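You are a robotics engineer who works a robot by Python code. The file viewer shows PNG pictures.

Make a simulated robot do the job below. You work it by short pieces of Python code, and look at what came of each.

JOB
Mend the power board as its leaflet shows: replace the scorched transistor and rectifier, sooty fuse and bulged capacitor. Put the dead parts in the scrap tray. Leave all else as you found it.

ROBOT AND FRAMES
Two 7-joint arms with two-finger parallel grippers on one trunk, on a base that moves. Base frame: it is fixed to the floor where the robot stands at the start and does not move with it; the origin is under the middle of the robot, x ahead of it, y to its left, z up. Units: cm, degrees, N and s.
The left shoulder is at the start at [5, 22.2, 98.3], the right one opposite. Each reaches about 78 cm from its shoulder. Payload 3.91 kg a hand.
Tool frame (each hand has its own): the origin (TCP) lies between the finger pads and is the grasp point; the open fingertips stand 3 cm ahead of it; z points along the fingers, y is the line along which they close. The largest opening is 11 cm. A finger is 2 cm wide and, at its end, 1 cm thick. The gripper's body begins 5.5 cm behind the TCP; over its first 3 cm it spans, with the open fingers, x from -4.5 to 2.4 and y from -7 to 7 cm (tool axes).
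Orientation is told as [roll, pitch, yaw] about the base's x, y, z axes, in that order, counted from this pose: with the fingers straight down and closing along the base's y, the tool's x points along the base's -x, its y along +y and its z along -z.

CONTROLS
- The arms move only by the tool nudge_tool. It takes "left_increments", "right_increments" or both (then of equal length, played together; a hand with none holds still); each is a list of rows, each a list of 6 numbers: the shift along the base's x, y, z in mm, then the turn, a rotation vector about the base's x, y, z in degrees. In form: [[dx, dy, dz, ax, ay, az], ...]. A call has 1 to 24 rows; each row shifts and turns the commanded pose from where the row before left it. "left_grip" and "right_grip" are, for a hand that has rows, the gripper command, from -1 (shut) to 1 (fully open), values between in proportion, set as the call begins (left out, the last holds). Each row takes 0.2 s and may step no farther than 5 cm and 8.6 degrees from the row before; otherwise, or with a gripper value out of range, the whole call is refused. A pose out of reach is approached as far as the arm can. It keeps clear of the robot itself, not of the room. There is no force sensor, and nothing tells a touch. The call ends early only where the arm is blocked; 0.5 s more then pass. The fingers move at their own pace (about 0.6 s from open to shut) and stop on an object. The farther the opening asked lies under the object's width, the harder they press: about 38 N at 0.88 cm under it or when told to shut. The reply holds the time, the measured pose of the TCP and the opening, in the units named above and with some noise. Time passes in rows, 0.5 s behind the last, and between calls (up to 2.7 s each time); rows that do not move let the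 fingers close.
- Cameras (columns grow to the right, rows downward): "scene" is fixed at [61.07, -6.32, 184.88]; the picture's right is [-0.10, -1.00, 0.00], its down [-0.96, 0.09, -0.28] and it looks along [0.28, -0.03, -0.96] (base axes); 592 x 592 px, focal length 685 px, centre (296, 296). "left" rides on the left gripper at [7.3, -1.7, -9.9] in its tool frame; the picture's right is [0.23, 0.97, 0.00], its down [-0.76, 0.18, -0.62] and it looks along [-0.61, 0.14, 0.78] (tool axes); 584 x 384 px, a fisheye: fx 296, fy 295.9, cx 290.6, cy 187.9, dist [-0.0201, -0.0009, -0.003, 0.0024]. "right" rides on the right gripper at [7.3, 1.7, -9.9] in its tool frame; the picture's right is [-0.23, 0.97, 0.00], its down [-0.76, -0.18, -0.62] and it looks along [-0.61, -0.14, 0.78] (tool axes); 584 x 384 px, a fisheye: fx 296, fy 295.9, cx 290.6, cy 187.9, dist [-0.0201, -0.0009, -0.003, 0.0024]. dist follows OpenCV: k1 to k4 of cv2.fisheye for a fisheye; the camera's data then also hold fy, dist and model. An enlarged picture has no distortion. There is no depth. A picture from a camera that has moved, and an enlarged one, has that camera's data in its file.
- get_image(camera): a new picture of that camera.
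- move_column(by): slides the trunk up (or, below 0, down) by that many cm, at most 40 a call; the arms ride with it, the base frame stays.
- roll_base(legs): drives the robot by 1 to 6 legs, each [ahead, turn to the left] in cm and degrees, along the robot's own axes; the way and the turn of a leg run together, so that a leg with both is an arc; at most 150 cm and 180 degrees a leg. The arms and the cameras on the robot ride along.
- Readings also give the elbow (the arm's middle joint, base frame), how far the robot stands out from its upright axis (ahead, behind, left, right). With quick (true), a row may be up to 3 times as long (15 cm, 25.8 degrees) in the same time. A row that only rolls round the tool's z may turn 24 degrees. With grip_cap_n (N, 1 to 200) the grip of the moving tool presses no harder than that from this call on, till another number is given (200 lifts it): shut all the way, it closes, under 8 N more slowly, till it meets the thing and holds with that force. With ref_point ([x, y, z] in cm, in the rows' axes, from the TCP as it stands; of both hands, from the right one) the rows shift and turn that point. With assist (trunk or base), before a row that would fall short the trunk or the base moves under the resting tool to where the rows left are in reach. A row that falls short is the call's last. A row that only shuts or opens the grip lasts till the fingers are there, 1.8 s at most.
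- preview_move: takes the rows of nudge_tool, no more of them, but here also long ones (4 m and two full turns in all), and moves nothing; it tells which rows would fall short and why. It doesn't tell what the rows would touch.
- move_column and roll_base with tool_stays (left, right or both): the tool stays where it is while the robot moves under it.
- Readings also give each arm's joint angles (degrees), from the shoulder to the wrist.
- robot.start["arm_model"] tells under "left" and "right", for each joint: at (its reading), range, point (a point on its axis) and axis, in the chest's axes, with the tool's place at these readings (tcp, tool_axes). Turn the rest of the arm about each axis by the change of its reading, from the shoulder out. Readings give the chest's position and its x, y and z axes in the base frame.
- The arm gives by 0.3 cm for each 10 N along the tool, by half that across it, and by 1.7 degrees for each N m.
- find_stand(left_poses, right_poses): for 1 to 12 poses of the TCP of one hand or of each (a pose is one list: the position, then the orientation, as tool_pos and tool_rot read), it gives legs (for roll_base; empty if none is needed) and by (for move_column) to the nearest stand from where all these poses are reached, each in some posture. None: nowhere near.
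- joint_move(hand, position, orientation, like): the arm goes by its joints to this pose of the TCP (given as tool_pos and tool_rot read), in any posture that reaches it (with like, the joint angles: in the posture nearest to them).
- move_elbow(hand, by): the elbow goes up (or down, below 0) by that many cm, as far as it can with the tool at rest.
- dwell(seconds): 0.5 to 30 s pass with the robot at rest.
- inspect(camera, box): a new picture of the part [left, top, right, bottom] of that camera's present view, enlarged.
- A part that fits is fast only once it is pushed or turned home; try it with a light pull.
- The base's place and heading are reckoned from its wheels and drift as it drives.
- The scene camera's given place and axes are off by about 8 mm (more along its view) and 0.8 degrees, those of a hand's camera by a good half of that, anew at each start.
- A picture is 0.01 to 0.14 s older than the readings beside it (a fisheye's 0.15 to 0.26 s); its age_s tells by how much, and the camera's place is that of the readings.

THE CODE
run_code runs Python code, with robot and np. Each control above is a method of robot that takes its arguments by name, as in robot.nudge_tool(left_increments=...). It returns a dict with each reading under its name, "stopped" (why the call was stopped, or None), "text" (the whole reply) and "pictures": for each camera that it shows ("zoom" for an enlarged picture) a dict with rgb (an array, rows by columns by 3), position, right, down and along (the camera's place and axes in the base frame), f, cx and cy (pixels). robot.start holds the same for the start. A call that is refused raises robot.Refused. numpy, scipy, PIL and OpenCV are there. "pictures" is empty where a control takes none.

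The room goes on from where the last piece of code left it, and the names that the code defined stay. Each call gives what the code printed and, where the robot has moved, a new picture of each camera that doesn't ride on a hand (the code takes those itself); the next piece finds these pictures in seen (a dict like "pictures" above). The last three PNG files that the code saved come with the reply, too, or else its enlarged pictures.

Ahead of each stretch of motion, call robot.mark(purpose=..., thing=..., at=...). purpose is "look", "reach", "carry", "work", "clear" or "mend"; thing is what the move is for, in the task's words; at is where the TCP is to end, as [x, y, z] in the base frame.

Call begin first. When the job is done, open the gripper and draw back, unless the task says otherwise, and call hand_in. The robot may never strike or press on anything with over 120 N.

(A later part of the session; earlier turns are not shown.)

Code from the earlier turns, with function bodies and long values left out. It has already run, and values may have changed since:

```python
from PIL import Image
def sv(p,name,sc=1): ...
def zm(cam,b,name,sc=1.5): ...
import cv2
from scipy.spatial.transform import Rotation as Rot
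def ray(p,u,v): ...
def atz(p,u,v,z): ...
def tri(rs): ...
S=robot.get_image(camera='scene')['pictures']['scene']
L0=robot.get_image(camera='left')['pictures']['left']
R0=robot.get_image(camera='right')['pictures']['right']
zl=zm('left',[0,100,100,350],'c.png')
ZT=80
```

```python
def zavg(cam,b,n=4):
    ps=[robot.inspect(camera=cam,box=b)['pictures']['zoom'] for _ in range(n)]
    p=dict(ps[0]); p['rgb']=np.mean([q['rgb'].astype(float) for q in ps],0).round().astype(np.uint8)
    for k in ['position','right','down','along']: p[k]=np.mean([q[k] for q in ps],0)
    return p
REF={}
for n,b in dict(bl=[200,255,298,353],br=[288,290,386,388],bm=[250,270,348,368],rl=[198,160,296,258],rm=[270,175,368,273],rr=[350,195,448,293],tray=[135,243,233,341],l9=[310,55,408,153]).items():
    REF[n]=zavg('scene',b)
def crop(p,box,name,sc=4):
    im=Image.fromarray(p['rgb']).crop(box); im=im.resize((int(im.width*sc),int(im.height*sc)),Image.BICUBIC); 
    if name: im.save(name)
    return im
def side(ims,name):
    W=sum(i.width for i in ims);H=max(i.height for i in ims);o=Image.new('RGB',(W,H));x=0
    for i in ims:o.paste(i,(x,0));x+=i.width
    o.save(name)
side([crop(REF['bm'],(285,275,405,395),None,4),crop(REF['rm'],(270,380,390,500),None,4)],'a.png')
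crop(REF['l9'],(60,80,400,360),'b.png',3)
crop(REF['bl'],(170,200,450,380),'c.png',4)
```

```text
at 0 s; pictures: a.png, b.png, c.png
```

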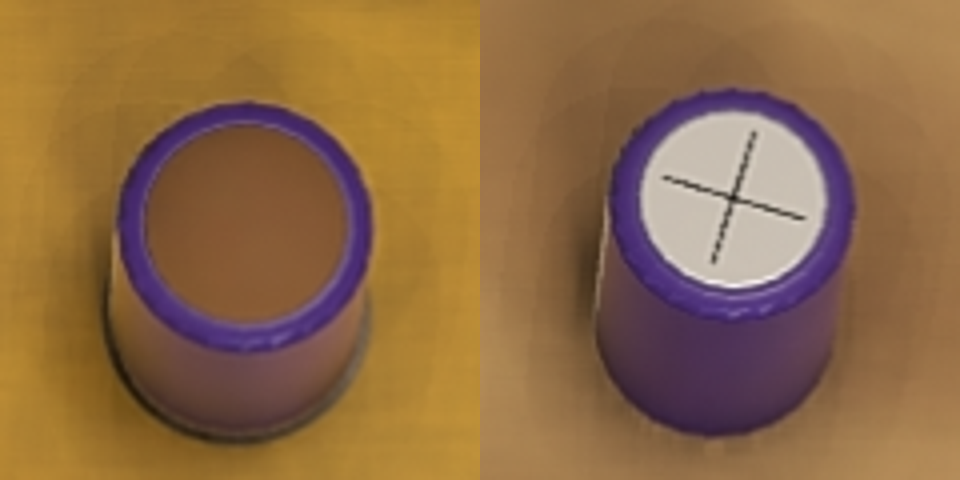

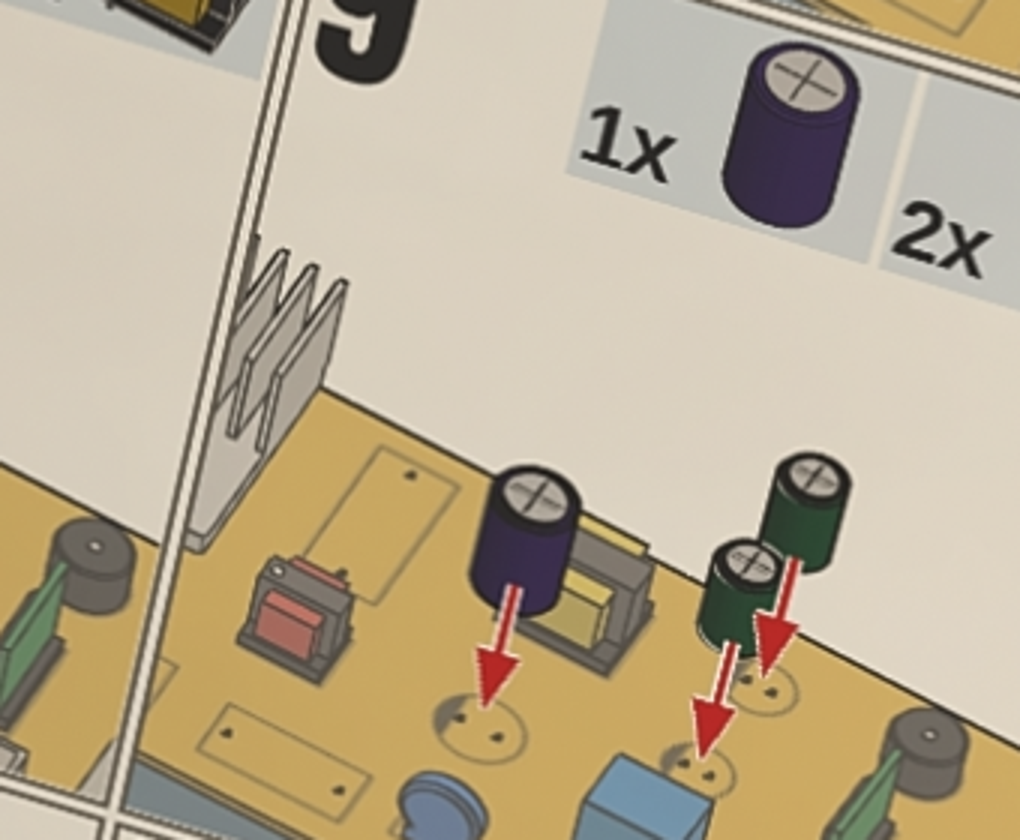

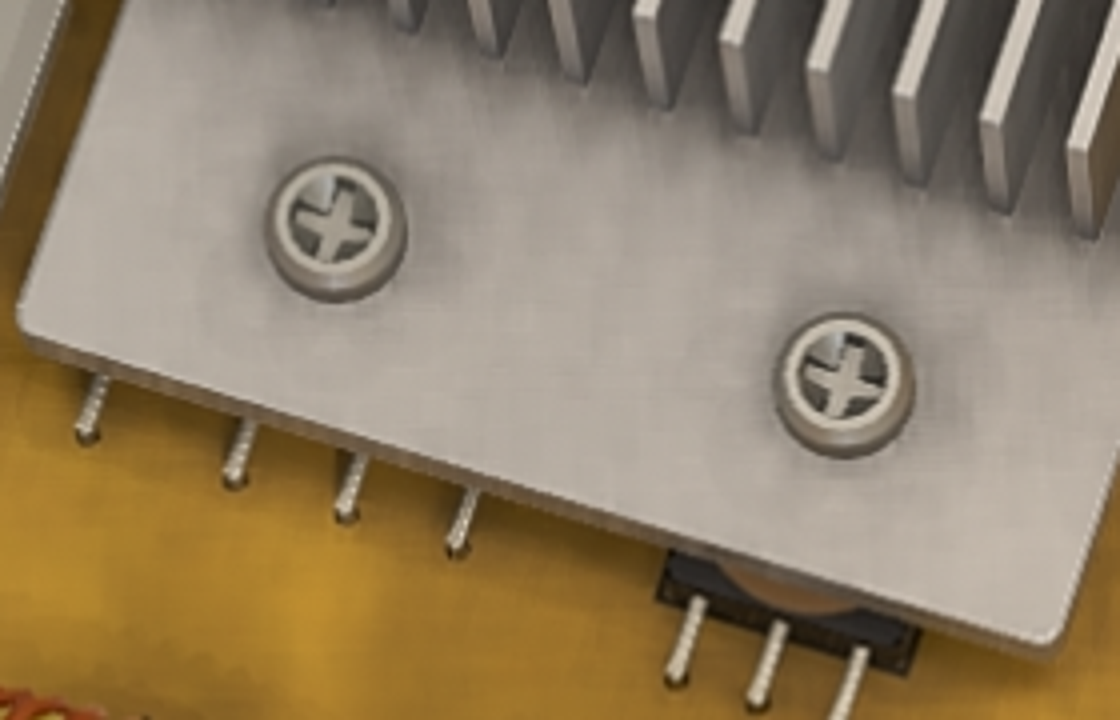

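```python
A=np.radians(-23.0)
U=np.array([np.cos(A),np.sin(A),0]);V=np.array([-np.sin(A),np.cos(A),0]);Z=np.array([0,0,1.])
B=np.array([U,V,Z]).T   # bench->base
def b2w(p): return B@np.array(p,float)
def w2b(p): return B.T@np.array(p,float)
robot.mark(purpose='reach',thing='screwdriver',at=[60,-35,103])
r=robot.roll_base(legs=[[22,-22.8],[17,0]])
print(r['text'])
print(w2b([*r['robot x, y, heading'][:2],0]))
```

```text
t: 3.0
left_tool_pos: [84.38, -16.7, 103.23]
left_tool_rot: [0.0, -0.1, -22.3]
left_gripper_width: 11.03
left_joint angles: [132.9, 25.3, -108.7, 79.6, 127.2, -98.7, 50.7]
left_elbow: [74.25, 9.8, 116.74]
right_tool_pos: [61.64, -35.87, 102.81]
right_tool_rot: [0.1, 0.1, -22.4]
right_gripper_width: 11.02
right_joint angles: [136.6, 41.5, -95.6, 112.0, -48.0, 100.2, -107.2]
right_elbow: [42.45, -56.58, 114.97]
trunk travel left (down, up): [-22.5, 25.7]
robot x, y, heading: [38.03, -10.71, -22.4]
stands out: [49.7, 29.3, 40.4, 46.5]
chest position: [38.13, -11.01, 98.32]
chest axes: [[0.9246, -0.3808, -0.0001], [0.3808, 0.9246, 0.0], [0.0001, -0.0001, 1.0]]
[39.192  5.001  0.   ]
at 3 s; pictures: scene
```

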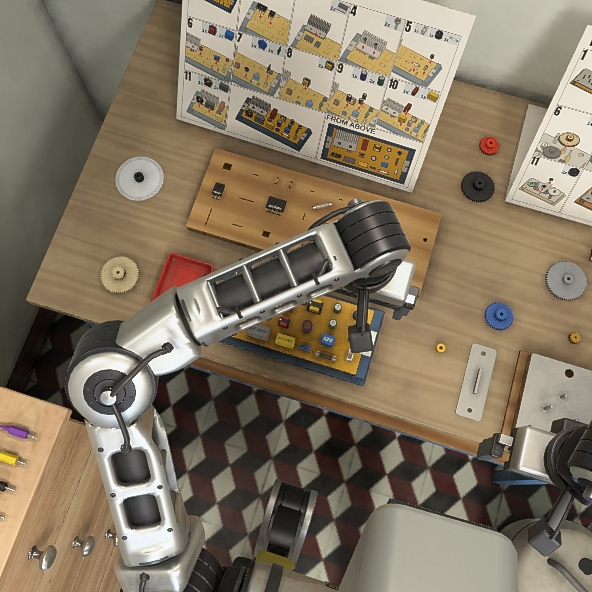

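```python
for c in ['left','right']:
    r=robot.get_image(camera=c); sv(r['pictures'][c],c+'.png',1.7); globals()[c[0].upper()+'1']=r['pictures'][c]
zm('scene',[200,380,480,592],'c.png')
```

```text
at 3 s; pictures: left.png, right.png, c.png
```

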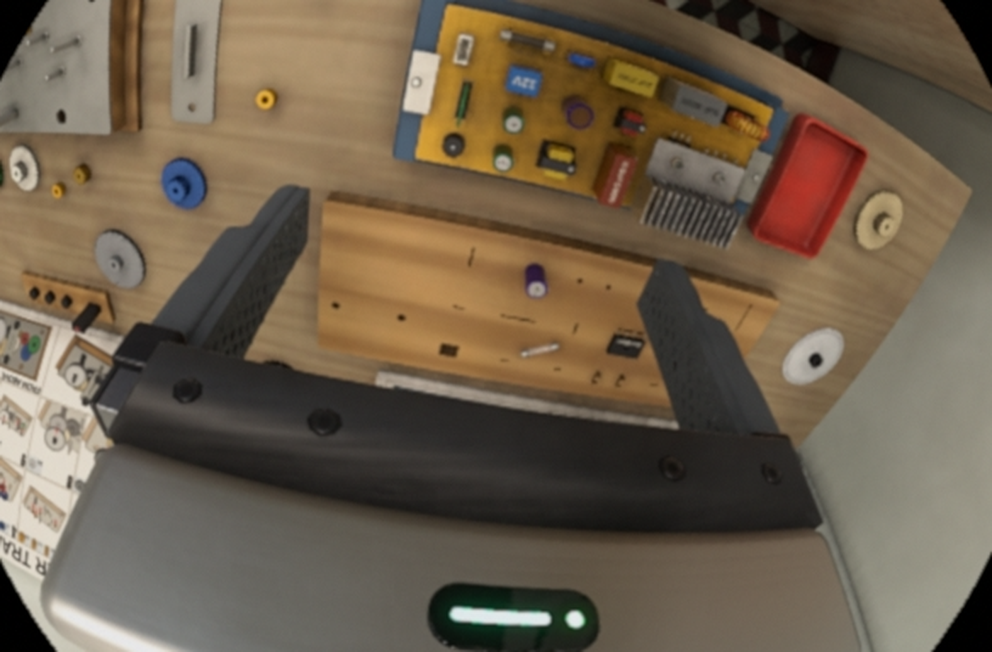

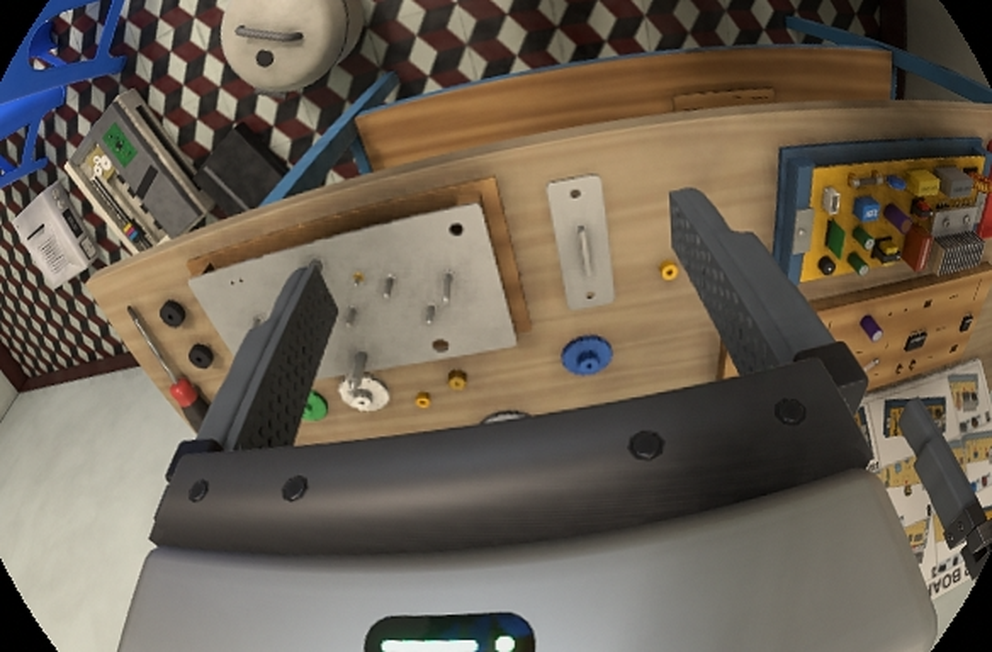

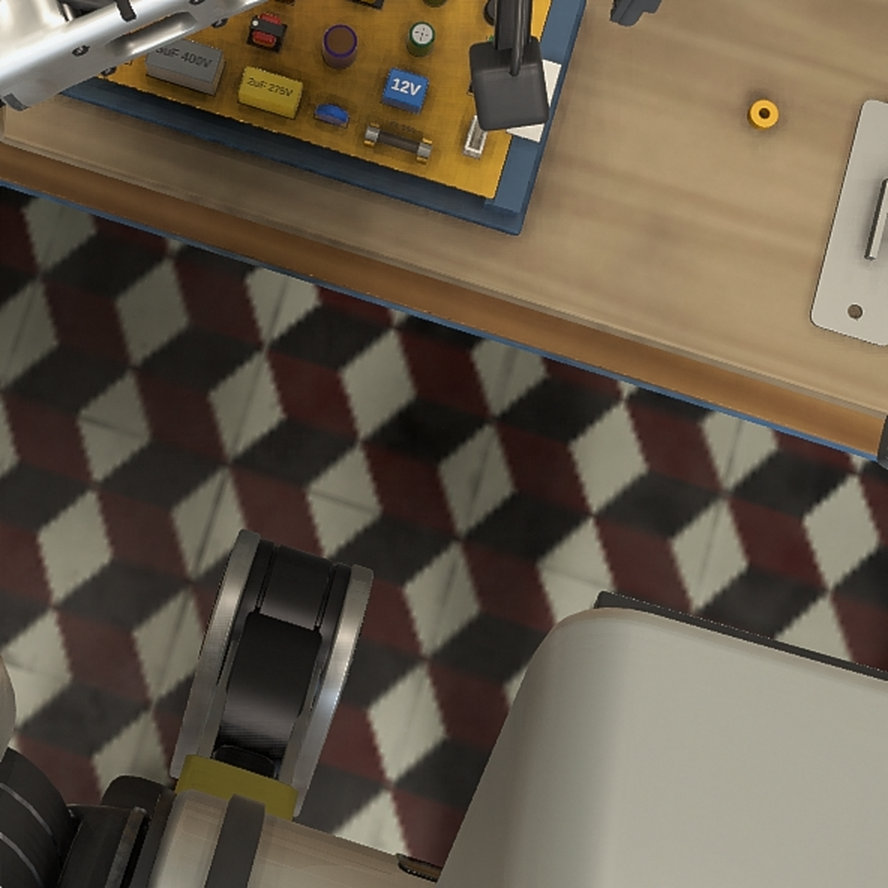

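```python
print('wheel',w2b(atz(S,297,483,10)),w2b(atz(S,297,483,40)))
for n,a,b in [('tip',(101,419),(130,307)),('collar',(120,464),(177,383)),('nut1',(131,437),(171,313)),('corner',(67,386),(86,286))]:
    X,e=tri([ray(R0,a[0]/1.7,a[1]/1.7),ray(R1,b[0]/1.7,b[1]/1.7)]);print(n,w2b(X),e)
for n,a,b,c in [('spacer',(441,348),(265,99),(669,271)),('scr1',(242,297.5),(719,178),(965,218)),('scr2',(263,304),(676,163),(944,221))]:
    X,e=tri([ray(L1,b[0]/1.7,b[1]/1.7),ray(R1,c[0]/1.7,c[1]/1.7)]);print(n,w2b(X),e)
    X,e=tri([ray(S,*a),ray(L1,b[0]/1.7,b[1]/1.7),ray(R1,c[0]/1.7,c[1]/1.7)]);print(n,w2b(X),e)
AM=robot.start['arm_model']
D0=np.diag([-1.,1,-1])
def rpy2R(r): return Rot.from_euler('xyz',r,degrees=True).as_matrix()@D0
def R2rpy(R): return Rot.from_matrix(R@D0).as_euler('xyz',degrees=True)
def fk(h,q,full=False):
    m=AM[h];R=np.eye(3);t=np.zeros(3);pts=[]
    for i in range(7):
        a=np.array(m['axis'][i]);a=a/np.linalg.norm(a);p=np.array(m['point'][i])
        pts.append(R@p+t)
        Ri=Rot.from_rotvec(a*np.radians(q[i]-m['at'][i])).as_matrix()
        t=t+R@(p-Ri@p);R=R@Ri
    P=R@np.array(m['tcp'])+t;Rt=R@np.array(m['tool_axes']).T
    return (P,Rt,pts) if full else (P,Rt)
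from scipy.optimize import least_squares
def ik(h,P,R,q0,w=0.01):
    rg=np.array(AM[h]['range'])
    def f(q):
        p,r=fk(h,q);return np.r_[p-P,Rot.from_matrix(r@R.T).as_rotvec()*30,w*(q-q0)]
    s=least_squares(f,np.clip(q0,rg[:,0]+1.1,rg[:,1]-1.1),bounds=(rg[:,0]+1,rg[:,1]-1))
    return s.x,np.linalg.norm(s.fun[:6])
print(fk('left',AM['left']['at']))
zm('right',[40,150,150,270],'a.png')
```

```text
wheel [61.545 18.684 10.   ] [61.054 18.575 40.   ]
tip [ 79.579 -48.965  79.43 ] [0.060243610584318284, 0.06024361058428514]
collar [ 90.197 -49.767  79.858] [0.30090549855922816, 0.3009054985592312]
nut1 [ 81.458 -43.675  79.701] [0.16796637770131898, 0.16796637770130557]
corner [ 76.038 -55.496  78.049] [0.06705735404055989, 0.06705735404055847]
spacer [87.073  1.826 80.142] [0.06402071093492129, 0.06402071093494541]
spacer [86.854  2.248 80.174] [0.8596694523859238, 0.4642382544636066, 0.4282463585673055]
scr1 [84.569 33.463 82.809] [0.058636465484112534, 0.058636465484093986]
scr1 [84.909 34.651 81.679] [0.467785569282625, 0.48531473412460674, 0.3464974374602279]
scr2 [84.59  29.983 82.784] [0.06717533991035783, 0.06717533991034143]
scr2 [84.922 31.093 81.644] [0.5553095583796952, 0.5556284811181401, 0.3481698373974073]
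(array([44.9 , 12.38,  4.94]), array([[-1.   , -0.001,  0.001],
       [-0.001,  1.   , -0.001],
       [-0.001, -0.001, -1.   ]]))
at 3 s; pictures: a.png
```

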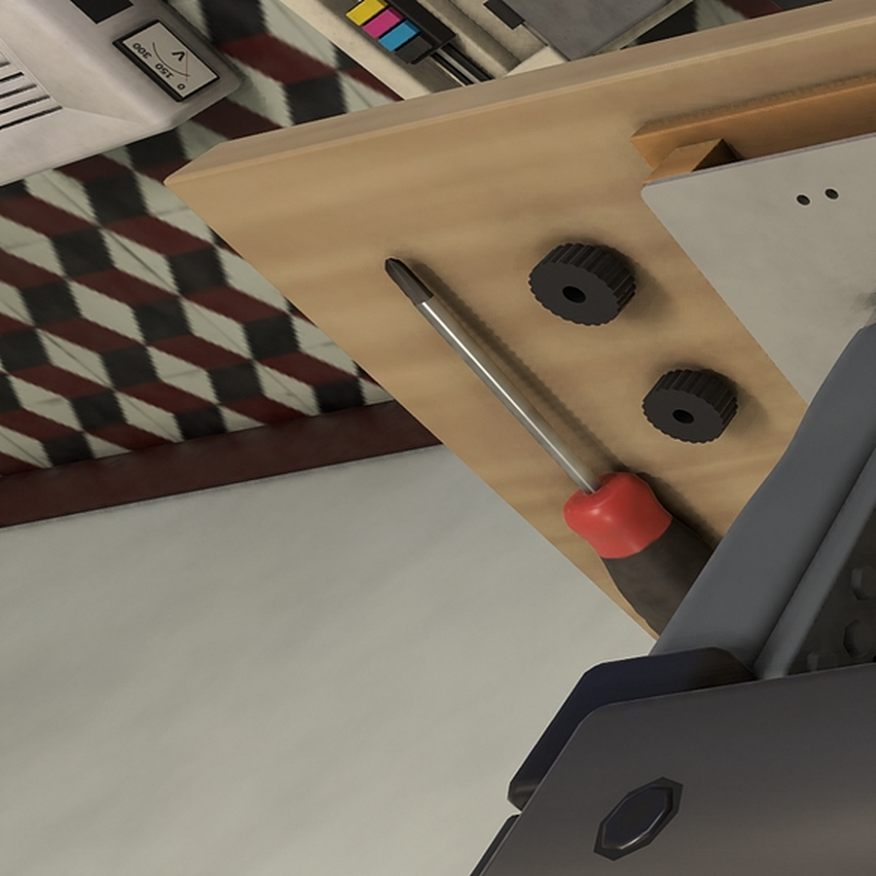

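```python
def Rb(yaw=0,pitch=0,roll=0):  # orientation told in bench axes -> base matrix
    return B@Rot.from_euler('xyz',[roll,pitch,yaw],degrees=True).as_matrix()@D0
def test(h,pb,R,stand,q0):
    C=b2w(stand); Rc=Rot.from_euler('z',-22.4,degrees=True).as_matrix()
    q,e=ik(h,Rc.T@(b2w(pb)-C),Rc.T@R,np.array(q0,float))
    el=w2b(Rc@fk(h,q,True)[2][3]+C)
    return q,e,el
for st in [(47,5,98.3),(47,5,106)]:
    print(st)
    q=AM['right']['at']
    for n,p,R in [('pick',(92.5,-49.9,82.5),Rb()),('up',(88,-35,100),Rb(30,-30)),('h1',(86,-15,100),Rb(60,-60)),('hand',(84,6,99),Rb(90,-90))]:
        q,e,el=test('right',p,R,st,q);print(' R',n,q.round(0),round(e,2),el.round(0))
    q=AM['left']['at']
    for n,p,R in [('hand',(84,6,105),Rb()),('hand up',(84,6,113),Rb()),('scr',(84.6,32,101),Rb()),('scrF',(84.6,32,85),Rb()),('nT',(101.7,43.5,83),Rb()),('hs',(103,12,85),Rb()),('fuse',(79.5,18.6,84),Rb(90)),('fuse',(79.5,18.6,84),Rb(-90)),('nF',(104,26.5,83),Rb(-60)),('tray',(83.5,44,85),Rb())]:
        q,e,el=test('left',p,R,st,q);print(' L',n,q.round(0),round(e,2),el.round(0))
```

```text
(47, 5, 98.3)
 R pick [ 106.   75. -106.   78.  -90.   90. -171.] 4.92 [ 62. -45. 101.]
 R up [  59.   68.   -8.  109.  -89.  114. -171.] 4.67 [ 63. -44.  94.]
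 R h1 [  49.   32.    9.  130.  -90.  109. -171.] 3.93 [ 73. -33.  83.]
 R hand [ 103.   51. -104.  122. -155.  -22. -111.] 0.11 [ 72. -39. 102.]
 L hand [ 138.   12. -103.   83.  137.  -95.   67.] 0.01 [ 72.  32. 120.]
 L hand up [ 142.    7. -100.   66.  140. -108.   62.] 0.01 [ 70.  29. 122.]
 L scr [ 139.   55. -110.  103.  121. -104.   46.] 0.02 [ 64.  51. 112.]
 L scrF [ 125.   62. -120.  118.  105.  -84.   50.] 0.01 [ 65.  53. 106.]
 L nT [ 108.   45. -117.   61.  108.  -84.   11.] 0.05 [ 73.  47. 104.]
 L hs [ 107.    8. -112.   55.  115.  -84.   42.] 0.01 [ 80.  30. 106.]
 L fuse [ 150.   20. -146.  128.  133.  -46.  150.] 0.06 [ 67.  37. 122.]
 L fuse [ 133.   36. -127.  128.  114.  -64.  -15.] 0.06 [ 71.  43. 115.]
 L nF [ 112.   24. -127.   62.  121.  -77.  -33.] 0.05 [ 78.  38. 107.]
 L tray [ 131.   80. -124.  111.   99.  -93.   29.] 0.04 [ 58.  56. 102.]
(47, 5, 106)
 R pick [  98.   74. -110.   77.  -90.   78. -171.] 4.68 [ 63. -45. 107.]
 R up [ 102.   89.  -80.  118.  -85.   81. -171.] 5.78 [ 55. -47. 107.]
 R h1 [ 115.   84. -107.  140.  -92.   34. -171.] 6.14 [ 57. -47. 108.]
 R hand [ 107.   46. -125.  120. -128.  -31. -146.] 0.05 [ 74. -37. 111.]
 L hand [ 133.   14. -106.   95.  131.  -84.   72.] 0.01 [ 74.  33. 126.]
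 L hand up [ 138.   12. -102.   83.  136.  -96.   68.] 0.01 [ 72.  32. 128.]
 L scr [ 134.   59. -116.  112.  114.  -94.   48.] 0.02 [ 64.  52. 117.]
 L scrF [ 116.   61. -126.  119.   95.  -74.   52.] 0.01 [ 66.  53. 112.]
 L nT [ 100.   45. -118.   61.  107.  -75.   11.] 0.05 [ 74.  47. 109.]
 L hs [  99.    8. -114.   56.  111.  -77.   43.] 0.01 [ 81.  30. 110.]
 L fuse [ 125.   30. -135.  128.  102.  -53.  171.] 0.09 [ 74.  41. 120.]
 L fuse [ 119.   35. -128.  128.   97.  -60.   -7.] 0.07 [ 74.  43. 117.]
 L nF [ 101.   25. -121.   62.  112.  -72.  -30.] 0.05 [ 79.  39. 110.]
 L tray [ 113.   81. -119.  112.   91.  -83.   30.] 0.04 [ 58.  56. 108.]
at 3 s; pictures: none, as the robot has not moved
```

```python
rng=np.random.default_rng(0)
def sols(h,p,R,st,n=40):
    rg=np.array(AM[h]['range']);out=[]
    for _ in range(n):
        q,e,el=test(h,p,R,st,rng.uniform(rg[:,0],rg[:,1]))
        if e<0.15: out.append(np.r_[q,el])
    out=np.array(out)
    return out[np.lexsort((out[:,9],np.sign(out[:,5])))] if len(out) else out
np.set_printoptions(precision=2)
st=(47,5,98.3)
print(sols('right',(92.5,-49.9,82.5),Rb(),st).round(0))
print(sols('right',(84,6,99),Rb(90,-90),st).round(0))
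```

```text
[[  55.   59.  -20.   63.   54. -114.  -13.   67.  -42.   91.]
 [  56.   59.  -21.   63.   54. -114.  -14.   67.  -42.   91.]
 [  56.   59.  -21.   63.   55. -114.  -13.   67.  -42.   91.]
 [  57.   61.  -25.   64.   58. -112.  -12.   66.  -43.   92.]
 [  64.   65.  -40.   63.   68. -107.   -9.   65.  -44.   94.]
 [  86.   70.  -78.   63.   85.  -97.   -7.   64.  -44.   98.]
 [  89.    9.   82.   63.  -85.  -97.  -71.   81.  -23.   98.]
 [ -65.  111.   59.   63.  102.  -87.   -8.   64.  -44.  103.]
 [ 100.    9.   99.   63. -104.  -86.  -70.   81.  -23.  103.]
 [ -43.  132.   -0.   64.  143.  -66.  -20.   67.  -39.  111.]
 [ 124.   21.  136.   64. -151.  -64.  -54.   76.  -29.  112.]
 [  55.   59.  -20.   63. -126.  114.  167.   67.  -42.   91.]
 [  56.   59.  -21.   63. -126.  114.  166.   67.  -42.   91.]
 [  56.   59.  -21.   63. -126.  114.  166.   67.  -42.   91.]
 [  82.   11.   70.   63.  107.  105.  110.   81.  -24.   95.]
 [ -53.  116.   36.   63.  -67.   80.  170.   65.  -43.  106.]
 [ 128.   63. -146.   63.  -66.   80.  170.   65.  -43.  106.]
 [ 107.   11.  109.   63.   65.   79.  112.   80.  -24.  106.]
 [ -48.  120.   23.   63.  -58.   76.  168.   65.  -42.  108.]
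 [ 120.   18.  130.   63.   38.   67.  122.   77.  -27.  111.]
 [ 121.   19.  132.   63.   35.   66.  123.   77.  -28.  112.]
 [ -43.  132.   -1.   64.  -35.   66.  159.   68.  -39.  112.]
 [ 127.   24.  142.   64.   19.   63.  131.   75.  -30.  113.]
 [ 128.   26.  146.   63.   14.   62.  134.   74.  -31.  113.]
 [ 128.   26.  146.   63.   14.   62.  134.   74.  -31.  113.]]
[[  32.    0.   -8.  122.   85.  -83.  -26.   70.  -17.   74.]
 [  35.   13.  -16.  122.   92.  -69.  -25.   71.  -23.   76.]
 [  32.  -22.    5.  122.   73. -105.  -30.   68.   -6.   76.]
 [  37.   20.  -21.  122.   97.  -62.  -26.   71.  -26.   77.]
 [  64.   47.  -58.  122.  131.  -28.  -46.   72.  -38.   90.]
 [ 100.   52. -100.  122. -163.  -21. -104.   72.  -39.  101.]
 [ 100.   52. -100.  122. -163.  -21. -104.   72.  -39.  101.]
 [ 100.   52. -100.  122. -163.  -21. -104.   72.  -39.  101.]
 [ 100.   52. -100.  122. -163.  -21. -104.   72.  -39.  101.]
 [ 109.   50. -111.  122. -144.  -24. -120.   72.  -39.  104.]
 [ -65.  131.   62.  122. -137.  -26. -126.   72.  -38.  106.]
 [ 122.   45. -127.  122. -125.  -31. -136.   72.  -37.  109.]
 [ 132.   39. -139.  122. -114.  -40. -144.   71.  -35.  113.]
 [ 135.   36. -143.  122. -110.  -43. -146.   71.  -34.  115.]
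 [ -43.  146.   35.  122. -108.  -46. -147.   71.  -33.  116.]
 [ -43.  146.   35.  122. -107.  -46. -147.   71.  -33.  116.]
 [  64.   47.  -58.  122.  -48.   28.  133.   72.  -38.   90.]
 [  71.   50.  -67.  122.  -37.   25.  124.   72.  -39.   92.]
 [  81.   52.  -78.  122.  -21.   21.  110.   72.  -39.   95.]
 [  86.   52.  -84.  122.  -10.   21.  100.   72.  -39.   97.]
 [  86.   52.  -84.  122.  -10.   20.  100.   72.  -39.   97.]
 [  92.   52.  -91.  122.    2.   20.   90.   72.  -39.   99.]
 [  97.   52.  -97.  122.   12.   21.   81.   72.  -39.  101.]
 [  98.   52.  -98.  122.   14.   21.   79.   72.  -39.  101.]
 [  99.   52.  -99.  122.   16.   21.   77.   72.  -39.  101.]
 [ -65.  131.   62.  122.   43.   26.   54.   72.  -38.  106.]
 [ -43.  146.   35.  122.   72.   46.   33.   71.  -33.  116.]
 [ -43.  146.   35.  122.   72.   46.   33.   71.  -33.  116.]
 [ -43.  146.   35.  122.   72.   46.   33.   71.  -33.  116.]]
at 3 s; pictures: none, as the robot has not moved
```

```python
robot.mark(purpose='reach',thing='screwdriver',at=[68.5,-38.7,111])
r=robot.move_column(by=8)
r=robot.roll_base(legs=[[7.5,0]])
print(r['text'])
print(w2b([*r['robot x, y, heading'][:2],0]))
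for c in ['left','right']:
    q=robot.get_image(camera=c); sv(q['pictures'][c],c+'.png',1.7); globals()[c[0].upper()+'2']=q['pictures'][c]
print(q.keys())
```

```text
t: 5.8
left_tool_pos: [91.55, -19.62, 111.15]
left_tool_rot: [0.0, -0.1, -22.3]
left_gripper_width: 11.03
left_joint angles: [133.1, 25.3, -109.0, 79.6, 127.4, -98.5, 50.7]
left_elbow: [81.83, 7.12, 124.74]
right_tool_pos: [68.76, -38.78, 110.76]
right_tool_rot: [0.1, 0.1, -22.4]
right_gripper_width: 11.02
right_joint angles: [136.6, 41.6, -95.6, 112.0, -48.0, 100.2, -107.2]
right_elbow: [49.33, -59.52, 123.31]
trunk travel left (down, up): [-30.5, 17.8]
robot x, y, heading: [45.12, -13.86, -22.4]
stands out: [49.7, 29.3, 40.3, 46.6]
chest position: [45.28, -13.95, 106.17]
chest axes: [[0.9248, -0.3803, -0.0004], [0.3803, 0.9248, 0.0], [0.0003, -0.0001, 1.0]]
[46.95  4.87  0.  ]
dict_keys(['stopped', 'text', 'taken', 'pictures'])
at 6 s; pictures: scene, left.png, right.png
```

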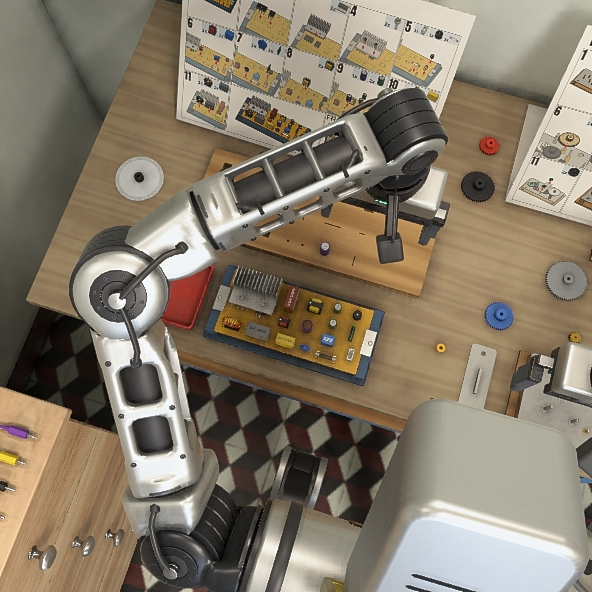

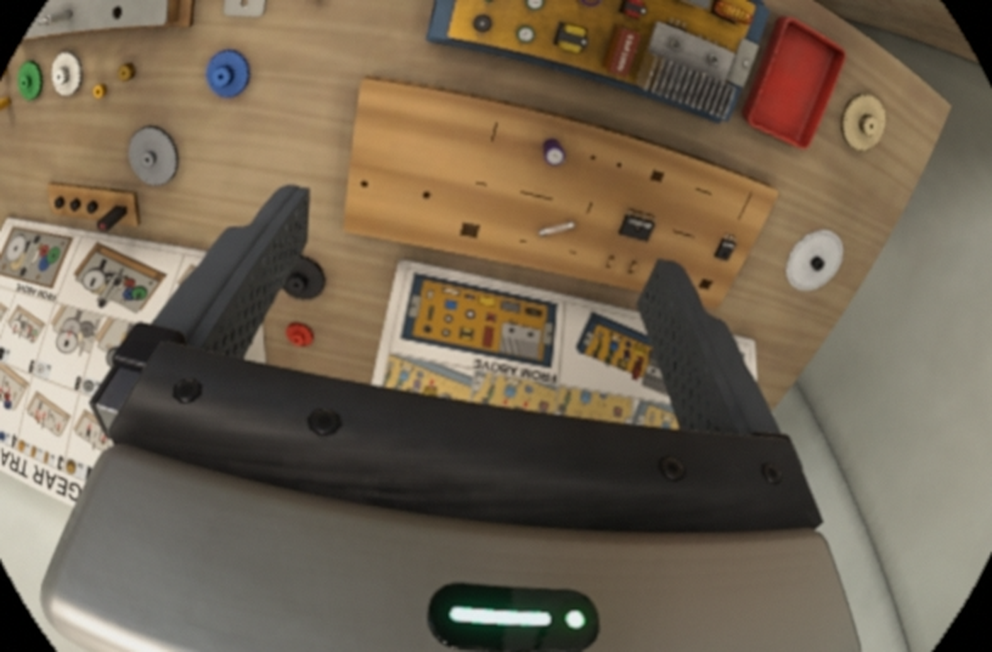

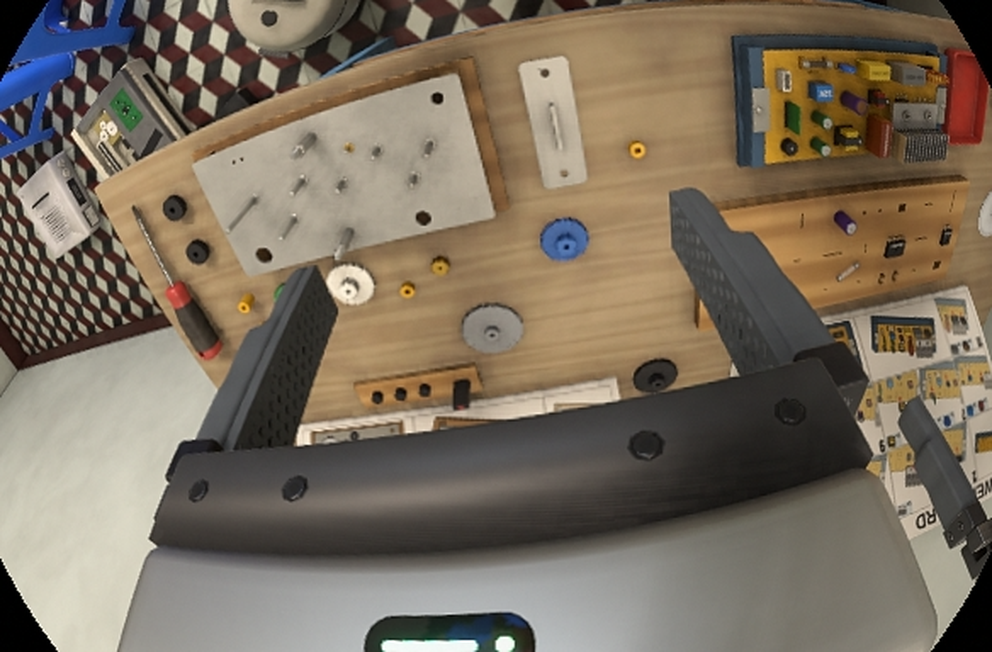

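```python
import time,pickle
np.set_printoptions(precision=3)
CAL={'scene':np.zeros(6),'left':np.zeros(6),'right':np.zeros(6)}
def Rof(p):
    M=np.array([p['right'],p['down'],p['along']],float).T
    u,_,vt=np.linalg.svd(M);return u@vt
def pose(p,cal=None):
    c=CAL[p['cam']] if cal is None else cal
    R=Rof(p); return np.array(p['position'],float)+R@c[:3], R@Rot.from_rotvec(np.radians(c[3:])).as_matrix()
def proj(p,Xb):   # bench coords -> pixel
    o,R=pose(p); d=(np.atleast_2d(Xb)@B.T-o)@R
    if p.get('model')=='fisheye':
        r=np.hypot(d[:,0],d[:,1]);th=np.arctan2(r,d[:,2]);k=p['dist']
        s=th*(1+k[0]*th**2+k[1]*th**4+k[2]*th**6+k[3]*th**8)/np.maximum(r,1e-9)
        return np.c_[p['cx']+p['f']*d[:,0]*s,p['cy']+p['fy']*d[:,1]*s]
    return np.c_[p['cx']+p['f']*d[:,0]/d[:,2],p['cy']+p['f']*d[:,1]/d[:,2]]
def dcam(p,u,v):
    q=dict(p);q.update(right=[1,0,0],down=[0,1,0],along=[0,0,1]);return ray(q,u,v)[1]
def rayb(p,u,v):
    o,R=pose(p);return B.T@o,B.T@R@dcam(p,u,v)
def onz(p,u,v,z):
    o,d=rayb(p,u,v);return o+d*(z-o[2])/d[2]
def ortho(p,c,r,res=0.01,ax=None):
    ru,rv=(r,r) if np.isscalar(r) else r
    nu=int(round(ru/res));nv=int(round(rv/res))
    a,b=np.meshgrid(np.arange(-nv,nv+1)*res,np.arange(-nu,nu+1)*res)
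    e1,e2=(np.array([0,-1.,0]),np.array([-1.,0,0])) if ax is None else ax
    X=np.array(c)+a[...,None]*e1+b[...,None]*e2
    uv=proj(p,X.reshape(-1,3)).reshape(*a.shape,2).astype(np.float32)-0.5*p.get('half',0)
    return cv2.remap(p['rgb'],uv[...,0],uv[...,1],cv2.INTER_CUBIC,borderMode=cv2.BORDER_CONSTANT)
def full(cam,n=1):
    ps=[robot.get_image(camera=cam)['pictures'][cam] for _ in range(n)];p=dict(ps[0]);p['cam']=cam
    for k in ['position','right','down','along']: p[k]=np.mean([q[k] for q in ps],0)
    return p
for k in REF: REF[k]['cam']='scene'
for p,c in [(S,'scene'),(L0,'left'),(L1,'left'),(L2,'left'),(R0,'right'),(R1,'right'),(R2,'right')]: p['cam']=c
t=time.time();ps=[robot.get_image(camera='left')['pictures']['left'] for _ in range(5)];print(time.time()-t)
for p in ps: print(list(p['position']),list(p['along']))
print(q['text'],q['taken'])
for k in ['bl','br','rl','rm','rr']: print(k,REF[k]['f'],REF[k]['cx'],REF[k]['cy'],REF[k]['rgb'].shape)
side([Image.fromarray(REF[k]['rgb']) for k in ['bl','br']],'a.png')
side([Image.fromarray(REF[k]['rgb']) for k in ['rl','rm']],'b.png')
side([Image.fromarray(REF[k]['rgb']) for k in ['rr','bm']],'c.png')
```

```text
1.941129207611084
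[np.float64(84.01), np.float64(-18.35), np.float64(120.97)] [np.float64(0.6155), np.float64(-0.1007), np.float64(-0.7816)]
[np.float64(84.01), np.float64(-18.35), np.float64(120.97)] [np.float64(0.6155), np.float64(-0.1007), np.float64(-0.7816)]
[np.float64(84.01), np.float64(-18.35), np.float64(120.97)] [np.float64(0.6155), np.float64(-0.1007), np.float64(-0.7816)]
[np.float64(84.01), np.float64(-18.35), np.float64(120.97)] [np.float64(0.6155), np.float64(-0.1007), np.float64(-0.7816)]
[np.float64(84.01), np.float64(-18.35), np.float64(120.97)] [np.float64(0.6155), np.float64(-0.1007), np.float64(-0.7816)]
taken 
bl 4135.3 579.9 247.7 (592, 592, 3)
br 4135.3 48.3 36.2 (592, 592, 3)
rl 4135.3 592.0 821.6 (592, 592, 3)
rm 4135.3 157.1 730.9 (592, 592, 3)
rr 4135.3 -326.2 610.1 (592, 592, 3)
at 6 s; pictures: a.png, b.png, c.png
```

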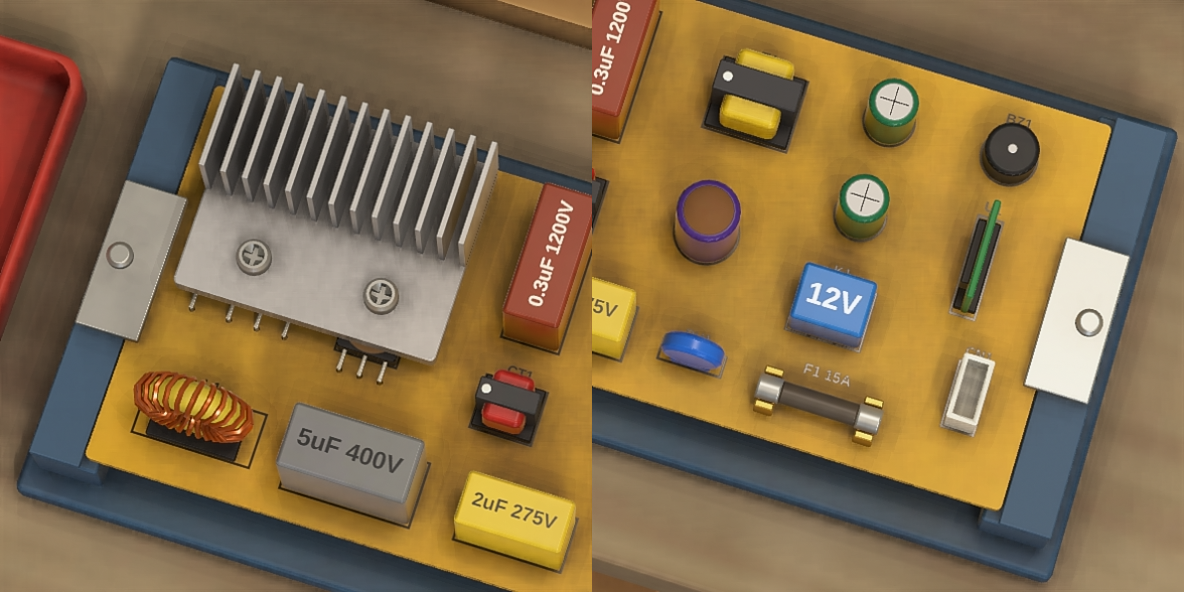

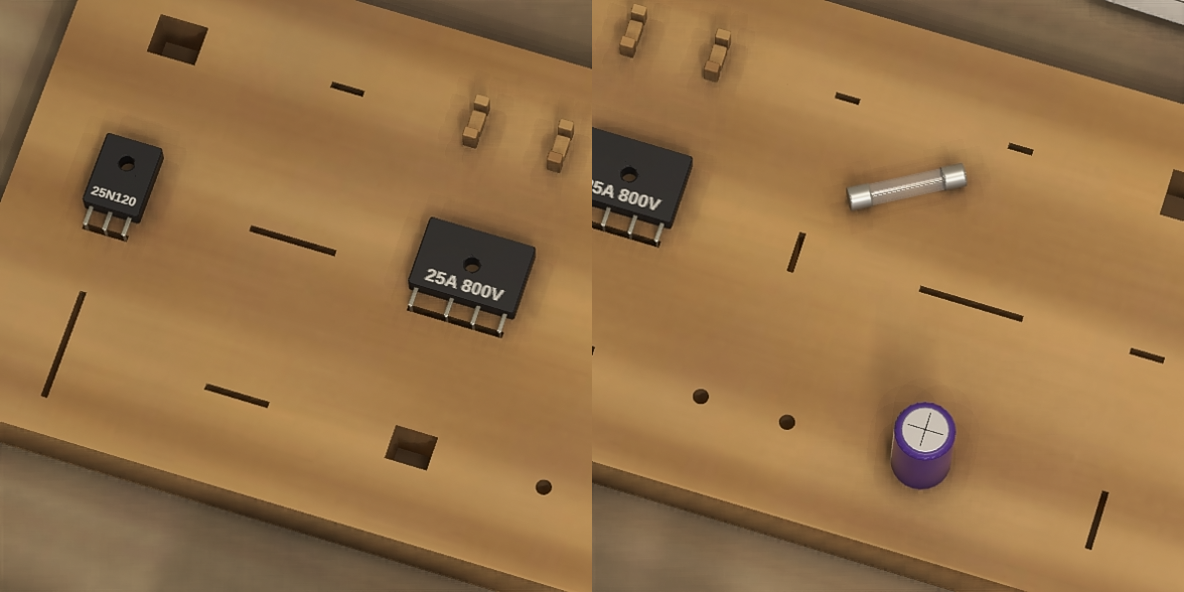

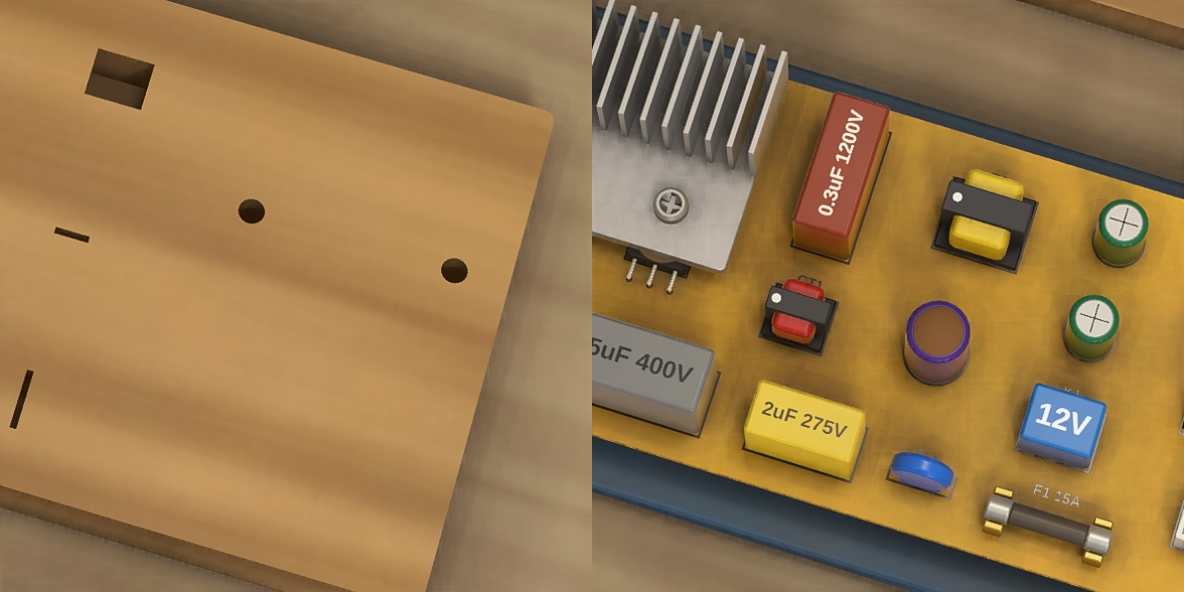

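```python
def ortho(p,c,r,res=0.01,ax=None):
    ru,rv=(r,r) if np.isscalar(r) else r
    nu=int(round(ru/res));nv=int(round(rv/res))
    a,b=np.meshgrid(np.arange(-nv,nv+1)*res,np.arange(-nu,nu+1)*res)
    e1,e2=(np.array([0,-1.,0]),np.array([-1.,0,0])) if ax is None else ax
    X=np.array(c)+a[...,None]*e1+b[...,None]*e2
    uv=proj(p,X.reshape(-1,3)).reshape(*a.shape,2).astype(np.float32)-0.5
    return cv2.remap(p['rgb'],uv[...,0],uv[...,1],cv2.INTER_CUBIC,borderMode=cv2.BORDER_CONSTANT)
FD={ # name: ref picture, pixel, rough z, patch half sizes (u,v)
's1':('bl',253.5,256,82.8,(.33,.33)),'s2':('bl',380.5,295,82.8,(.33,.33)),
't5':('bl',350,451,83.3,(.45,1.3)),'t2':('bl',514,511,83,(.35,1.1)),'t03':('bl',549,253,83.5,(1.4,.4)),
'ctd':('bl',485.5,388.5,83,(.22,.22)),'trd':('br',135.5,76,83.5,(.25,.25)),
'g1':('br',302,100,83,(.5,.5)),'g2':('br',272,197,83,(.5,.5)),'bz':('br',420.5,148.5,82.5,(.4,.4)),
'k12':('br',241,299,83,(.5,.8)),'f15':('br',235,374,81.3,(.3,.7)),
'nTt':('rl',113,196,80.7,(.28,.68)),'nRt':('rl',464,285,80.7,(.33,1.15)),
'ra':('rl',347,89,80.2,(.35,.75)),'rb':('rl',293,240,80.2,(.35,1.5)),'rc':('rl',63.5,344,80.2,(1.8,.35)),'rd':('rl',237,395.5,80.2,(.35,1.2)),
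'h1':('rm',108.5,396.5,80.2,(.45,.45)),'h2':('rm',195,422,80.2,(.45,.45)),'re':('rm',255.5,98,80.2,(.35,.65)),'rf':('rm',428.5,149,80.2,(.35,.65)),
'rg':('rm',204.5,252,80.2,(.85,.35)),'rh':('rm',379,303.5,80.2,(.35,1.7)),'ri':('rm',555,355.5,80.2,(.35,.75)),'rj':('rm',505,520,80.2,(1.1,.35)),
'nC':('rm',333.5,429.5,82.4,(.6,.6)),'p1':('rr',251.5,211.5,80.2,(.6,.6)),'p2':('rr',454.5,270.5,80.2,(.6,.6))}
FX={}
def initF():
    for n,(k,u,v,z,r) in FD.items(): FX[n]=onz(REF[k],u,v,z)
CAL['scene']=np.zeros(6)
# rough scene shift from the two-hand triangulation of the screws
d=np.array([84.58,31.72,82.8])-(onz(REF['bl'],253.5,256,82.8)+onz(REF['bl'],380.5,295,82.8))/2
CAL['scene'][:3]=Rof(S).T@b2w(d);print(d)
initF()
def snap(cam,Xb,half=49,fp=None):
    fp=fp or full(cam); u,v=proj(fp,Xb)[0];H,W=fp['rgb'].shape[:2]
    l=int(np.clip(round(u-half),0,W-2*half));t=int(np.clip(round(v-half),0,H-2*half))
    p=robot.inspect(camera=cam,box=[l,t,l+2*half,t+2*half])['pictures']['zoom'];p=dict(p);p['cam']=cam;return p
def gray(a,s=1.5): return cv2.GaussianBlur(a.astype(np.float32).mean(2),(0,0),s)
def match(p,n,srch,res=0.015):
    k,u,v,z,r=FD[n];X=FX[n]
    T=ortho(REF[k],onz(REF[k],u,v,X[2]),r,res)
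    m=int(round(srch/res));nu,nv=T.shape[0]//2,T.shape[1]//2
    I=ortho(p,X,((nu+m)*res,(nv+m)*res),res)
    c=cv2.matchTemplate(gray(I),gray(T),cv2.TM_CCOEFF_NORMED)
    j,i=np.unravel_index(np.argmax(c),c.shape)
    if min(i,j)==0 or max(i,j)==2*m: return None,0
    dx=(c[j,i-1]-c[j,i+1])/(2*(c[j,i-1]-2*c[j,i]+c[j,i+1]));dy=(c[j-1,i]-c[j+1,i])/(2*(c[j-1,i]-2*c[j,i]+c[j+1,i]))
    Y=X+np.array([-(j+dy-m)*res,-(i+dx-m)*res,0])
    return proj(p,Y)[0],c[j,i]
VIEWS=[]  # dict(cam,p(full),obs{name:dir},w)
GONE=set()
def survey(cam,srch=0.4,names=None,thr=0.85,half=49,add=True):
    fp=full(cam);H,W=fp['rgb'].shape[:2];pics=[];obs={};rep=[]
    for n in names or FD:
        if n in GONE: continue
        u,v=proj(fp,FX[n])[0]
        if not(12<u<W-12 and 8<v<min(H-12,250 if cam!='scene' else H)): continue
        r=FD[n][4];cs=FX[n]+np.array([[a*(r[0]+srch*.5),b*(r[1]+srch*.5),0] for a in(-1,1) for b in(-1,1)])
        p=None
        for q in pics:
            uv=proj(q,cs)
            if uv.min()>0 and uv[:,0].max()<q['rgb'].shape[1] and uv[:,1].max()<q['rgb'].shape[0]: p=q;break
        if p is None: p=snap(cam,FX[n],half,fp);pics.append(p)
        uv,s=match(p,n,srch)
        if s>thr:
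            obs[n]=dcam(p,*uv);rep.append('%s %.2f %s'%(n,s,(onz(p,*uv,FX[n][2])-FX[n])[:2].round(2)))
    vw=dict(cam=cam,p=fp,obs=obs,pics=pics)
    if add: VIEWS.append(vw)
    return vw,rep
t=time.time()
for c in ['left','right']:
    vw,rep=survey(c,srch=1.2);print(c,'; '.join(rep))
print(time.time()-t)
sv(seen['scene'],'a.png') if False else None
Image.fromarray(ortho(VIEWS[0]['pics'][-1],FX['p2'],4,0.02)).save('a.png')
```

```text
[ 0.238 -1.401  0.   ]
left t03 0.97 [0.14 0.39]; trd 0.99 [0.32 0.28]; g1 0.99 [0.25 0.34]; bz 1.00 [0.39 0.3 ]; nTt 0.95 [0.01 0.55]; nRt 0.97 [0.14 0.53]; rb 0.98 [0.08 0.52]; rc 0.98 [-0.02  0.47]; rd 0.99 [0.05 0.46]; h1 0.99 [0.17 0.44]; h2 0.99 [0.21 0.43]; re 0.99 [0.24 0.54]; rf 0.99 [0.32 0.51]; rg 0.99 [0.22 0.5 ]; rh 0.98 [0.28 0.47]; ri 0.99 [0.35 0.44]; rj 0.99 [0.32 0.39]; nC 0.98 [0.24 0.5 ]; p1 1.00 [0.43 0.43]; p2 1.00 [0.52 0.39]
right ctd 0.96 [0.14 0.55]; trd 0.97 [0.16 0.43]; g1 0.92 [0.32 0.87]; g2 0.93 [0.29 0.86]; bz 0.95 [0.25 0.49]; k12 0.90 [0.21 0.5 ]; nTt 0.90 [0.   0.74]; nRt 0.91 [0.15 0.81]; ra 0.98 [0.06 0.75]; rb 0.97 [0.06 0.73]; rc 0.98 [-0.02  0.68]; rd 0.92 [0.07 0.73]; h1 0.99 [0.18 0.77]; h2 0.98 [0.21 0.77]; re 0.97 [0.22 0.8 ]; rf 0.99 [0.28 0.78]; rg 0.98 [0.21 0.79]; rh 0.97 [0.26 0.77]; ri 0.99 [0.34 0.76]; rj 1.00 [0.3  0.74]; nC 0.93 [0.4 1.1]
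14.692246437072754
at 6 s; pictures: a.png
```

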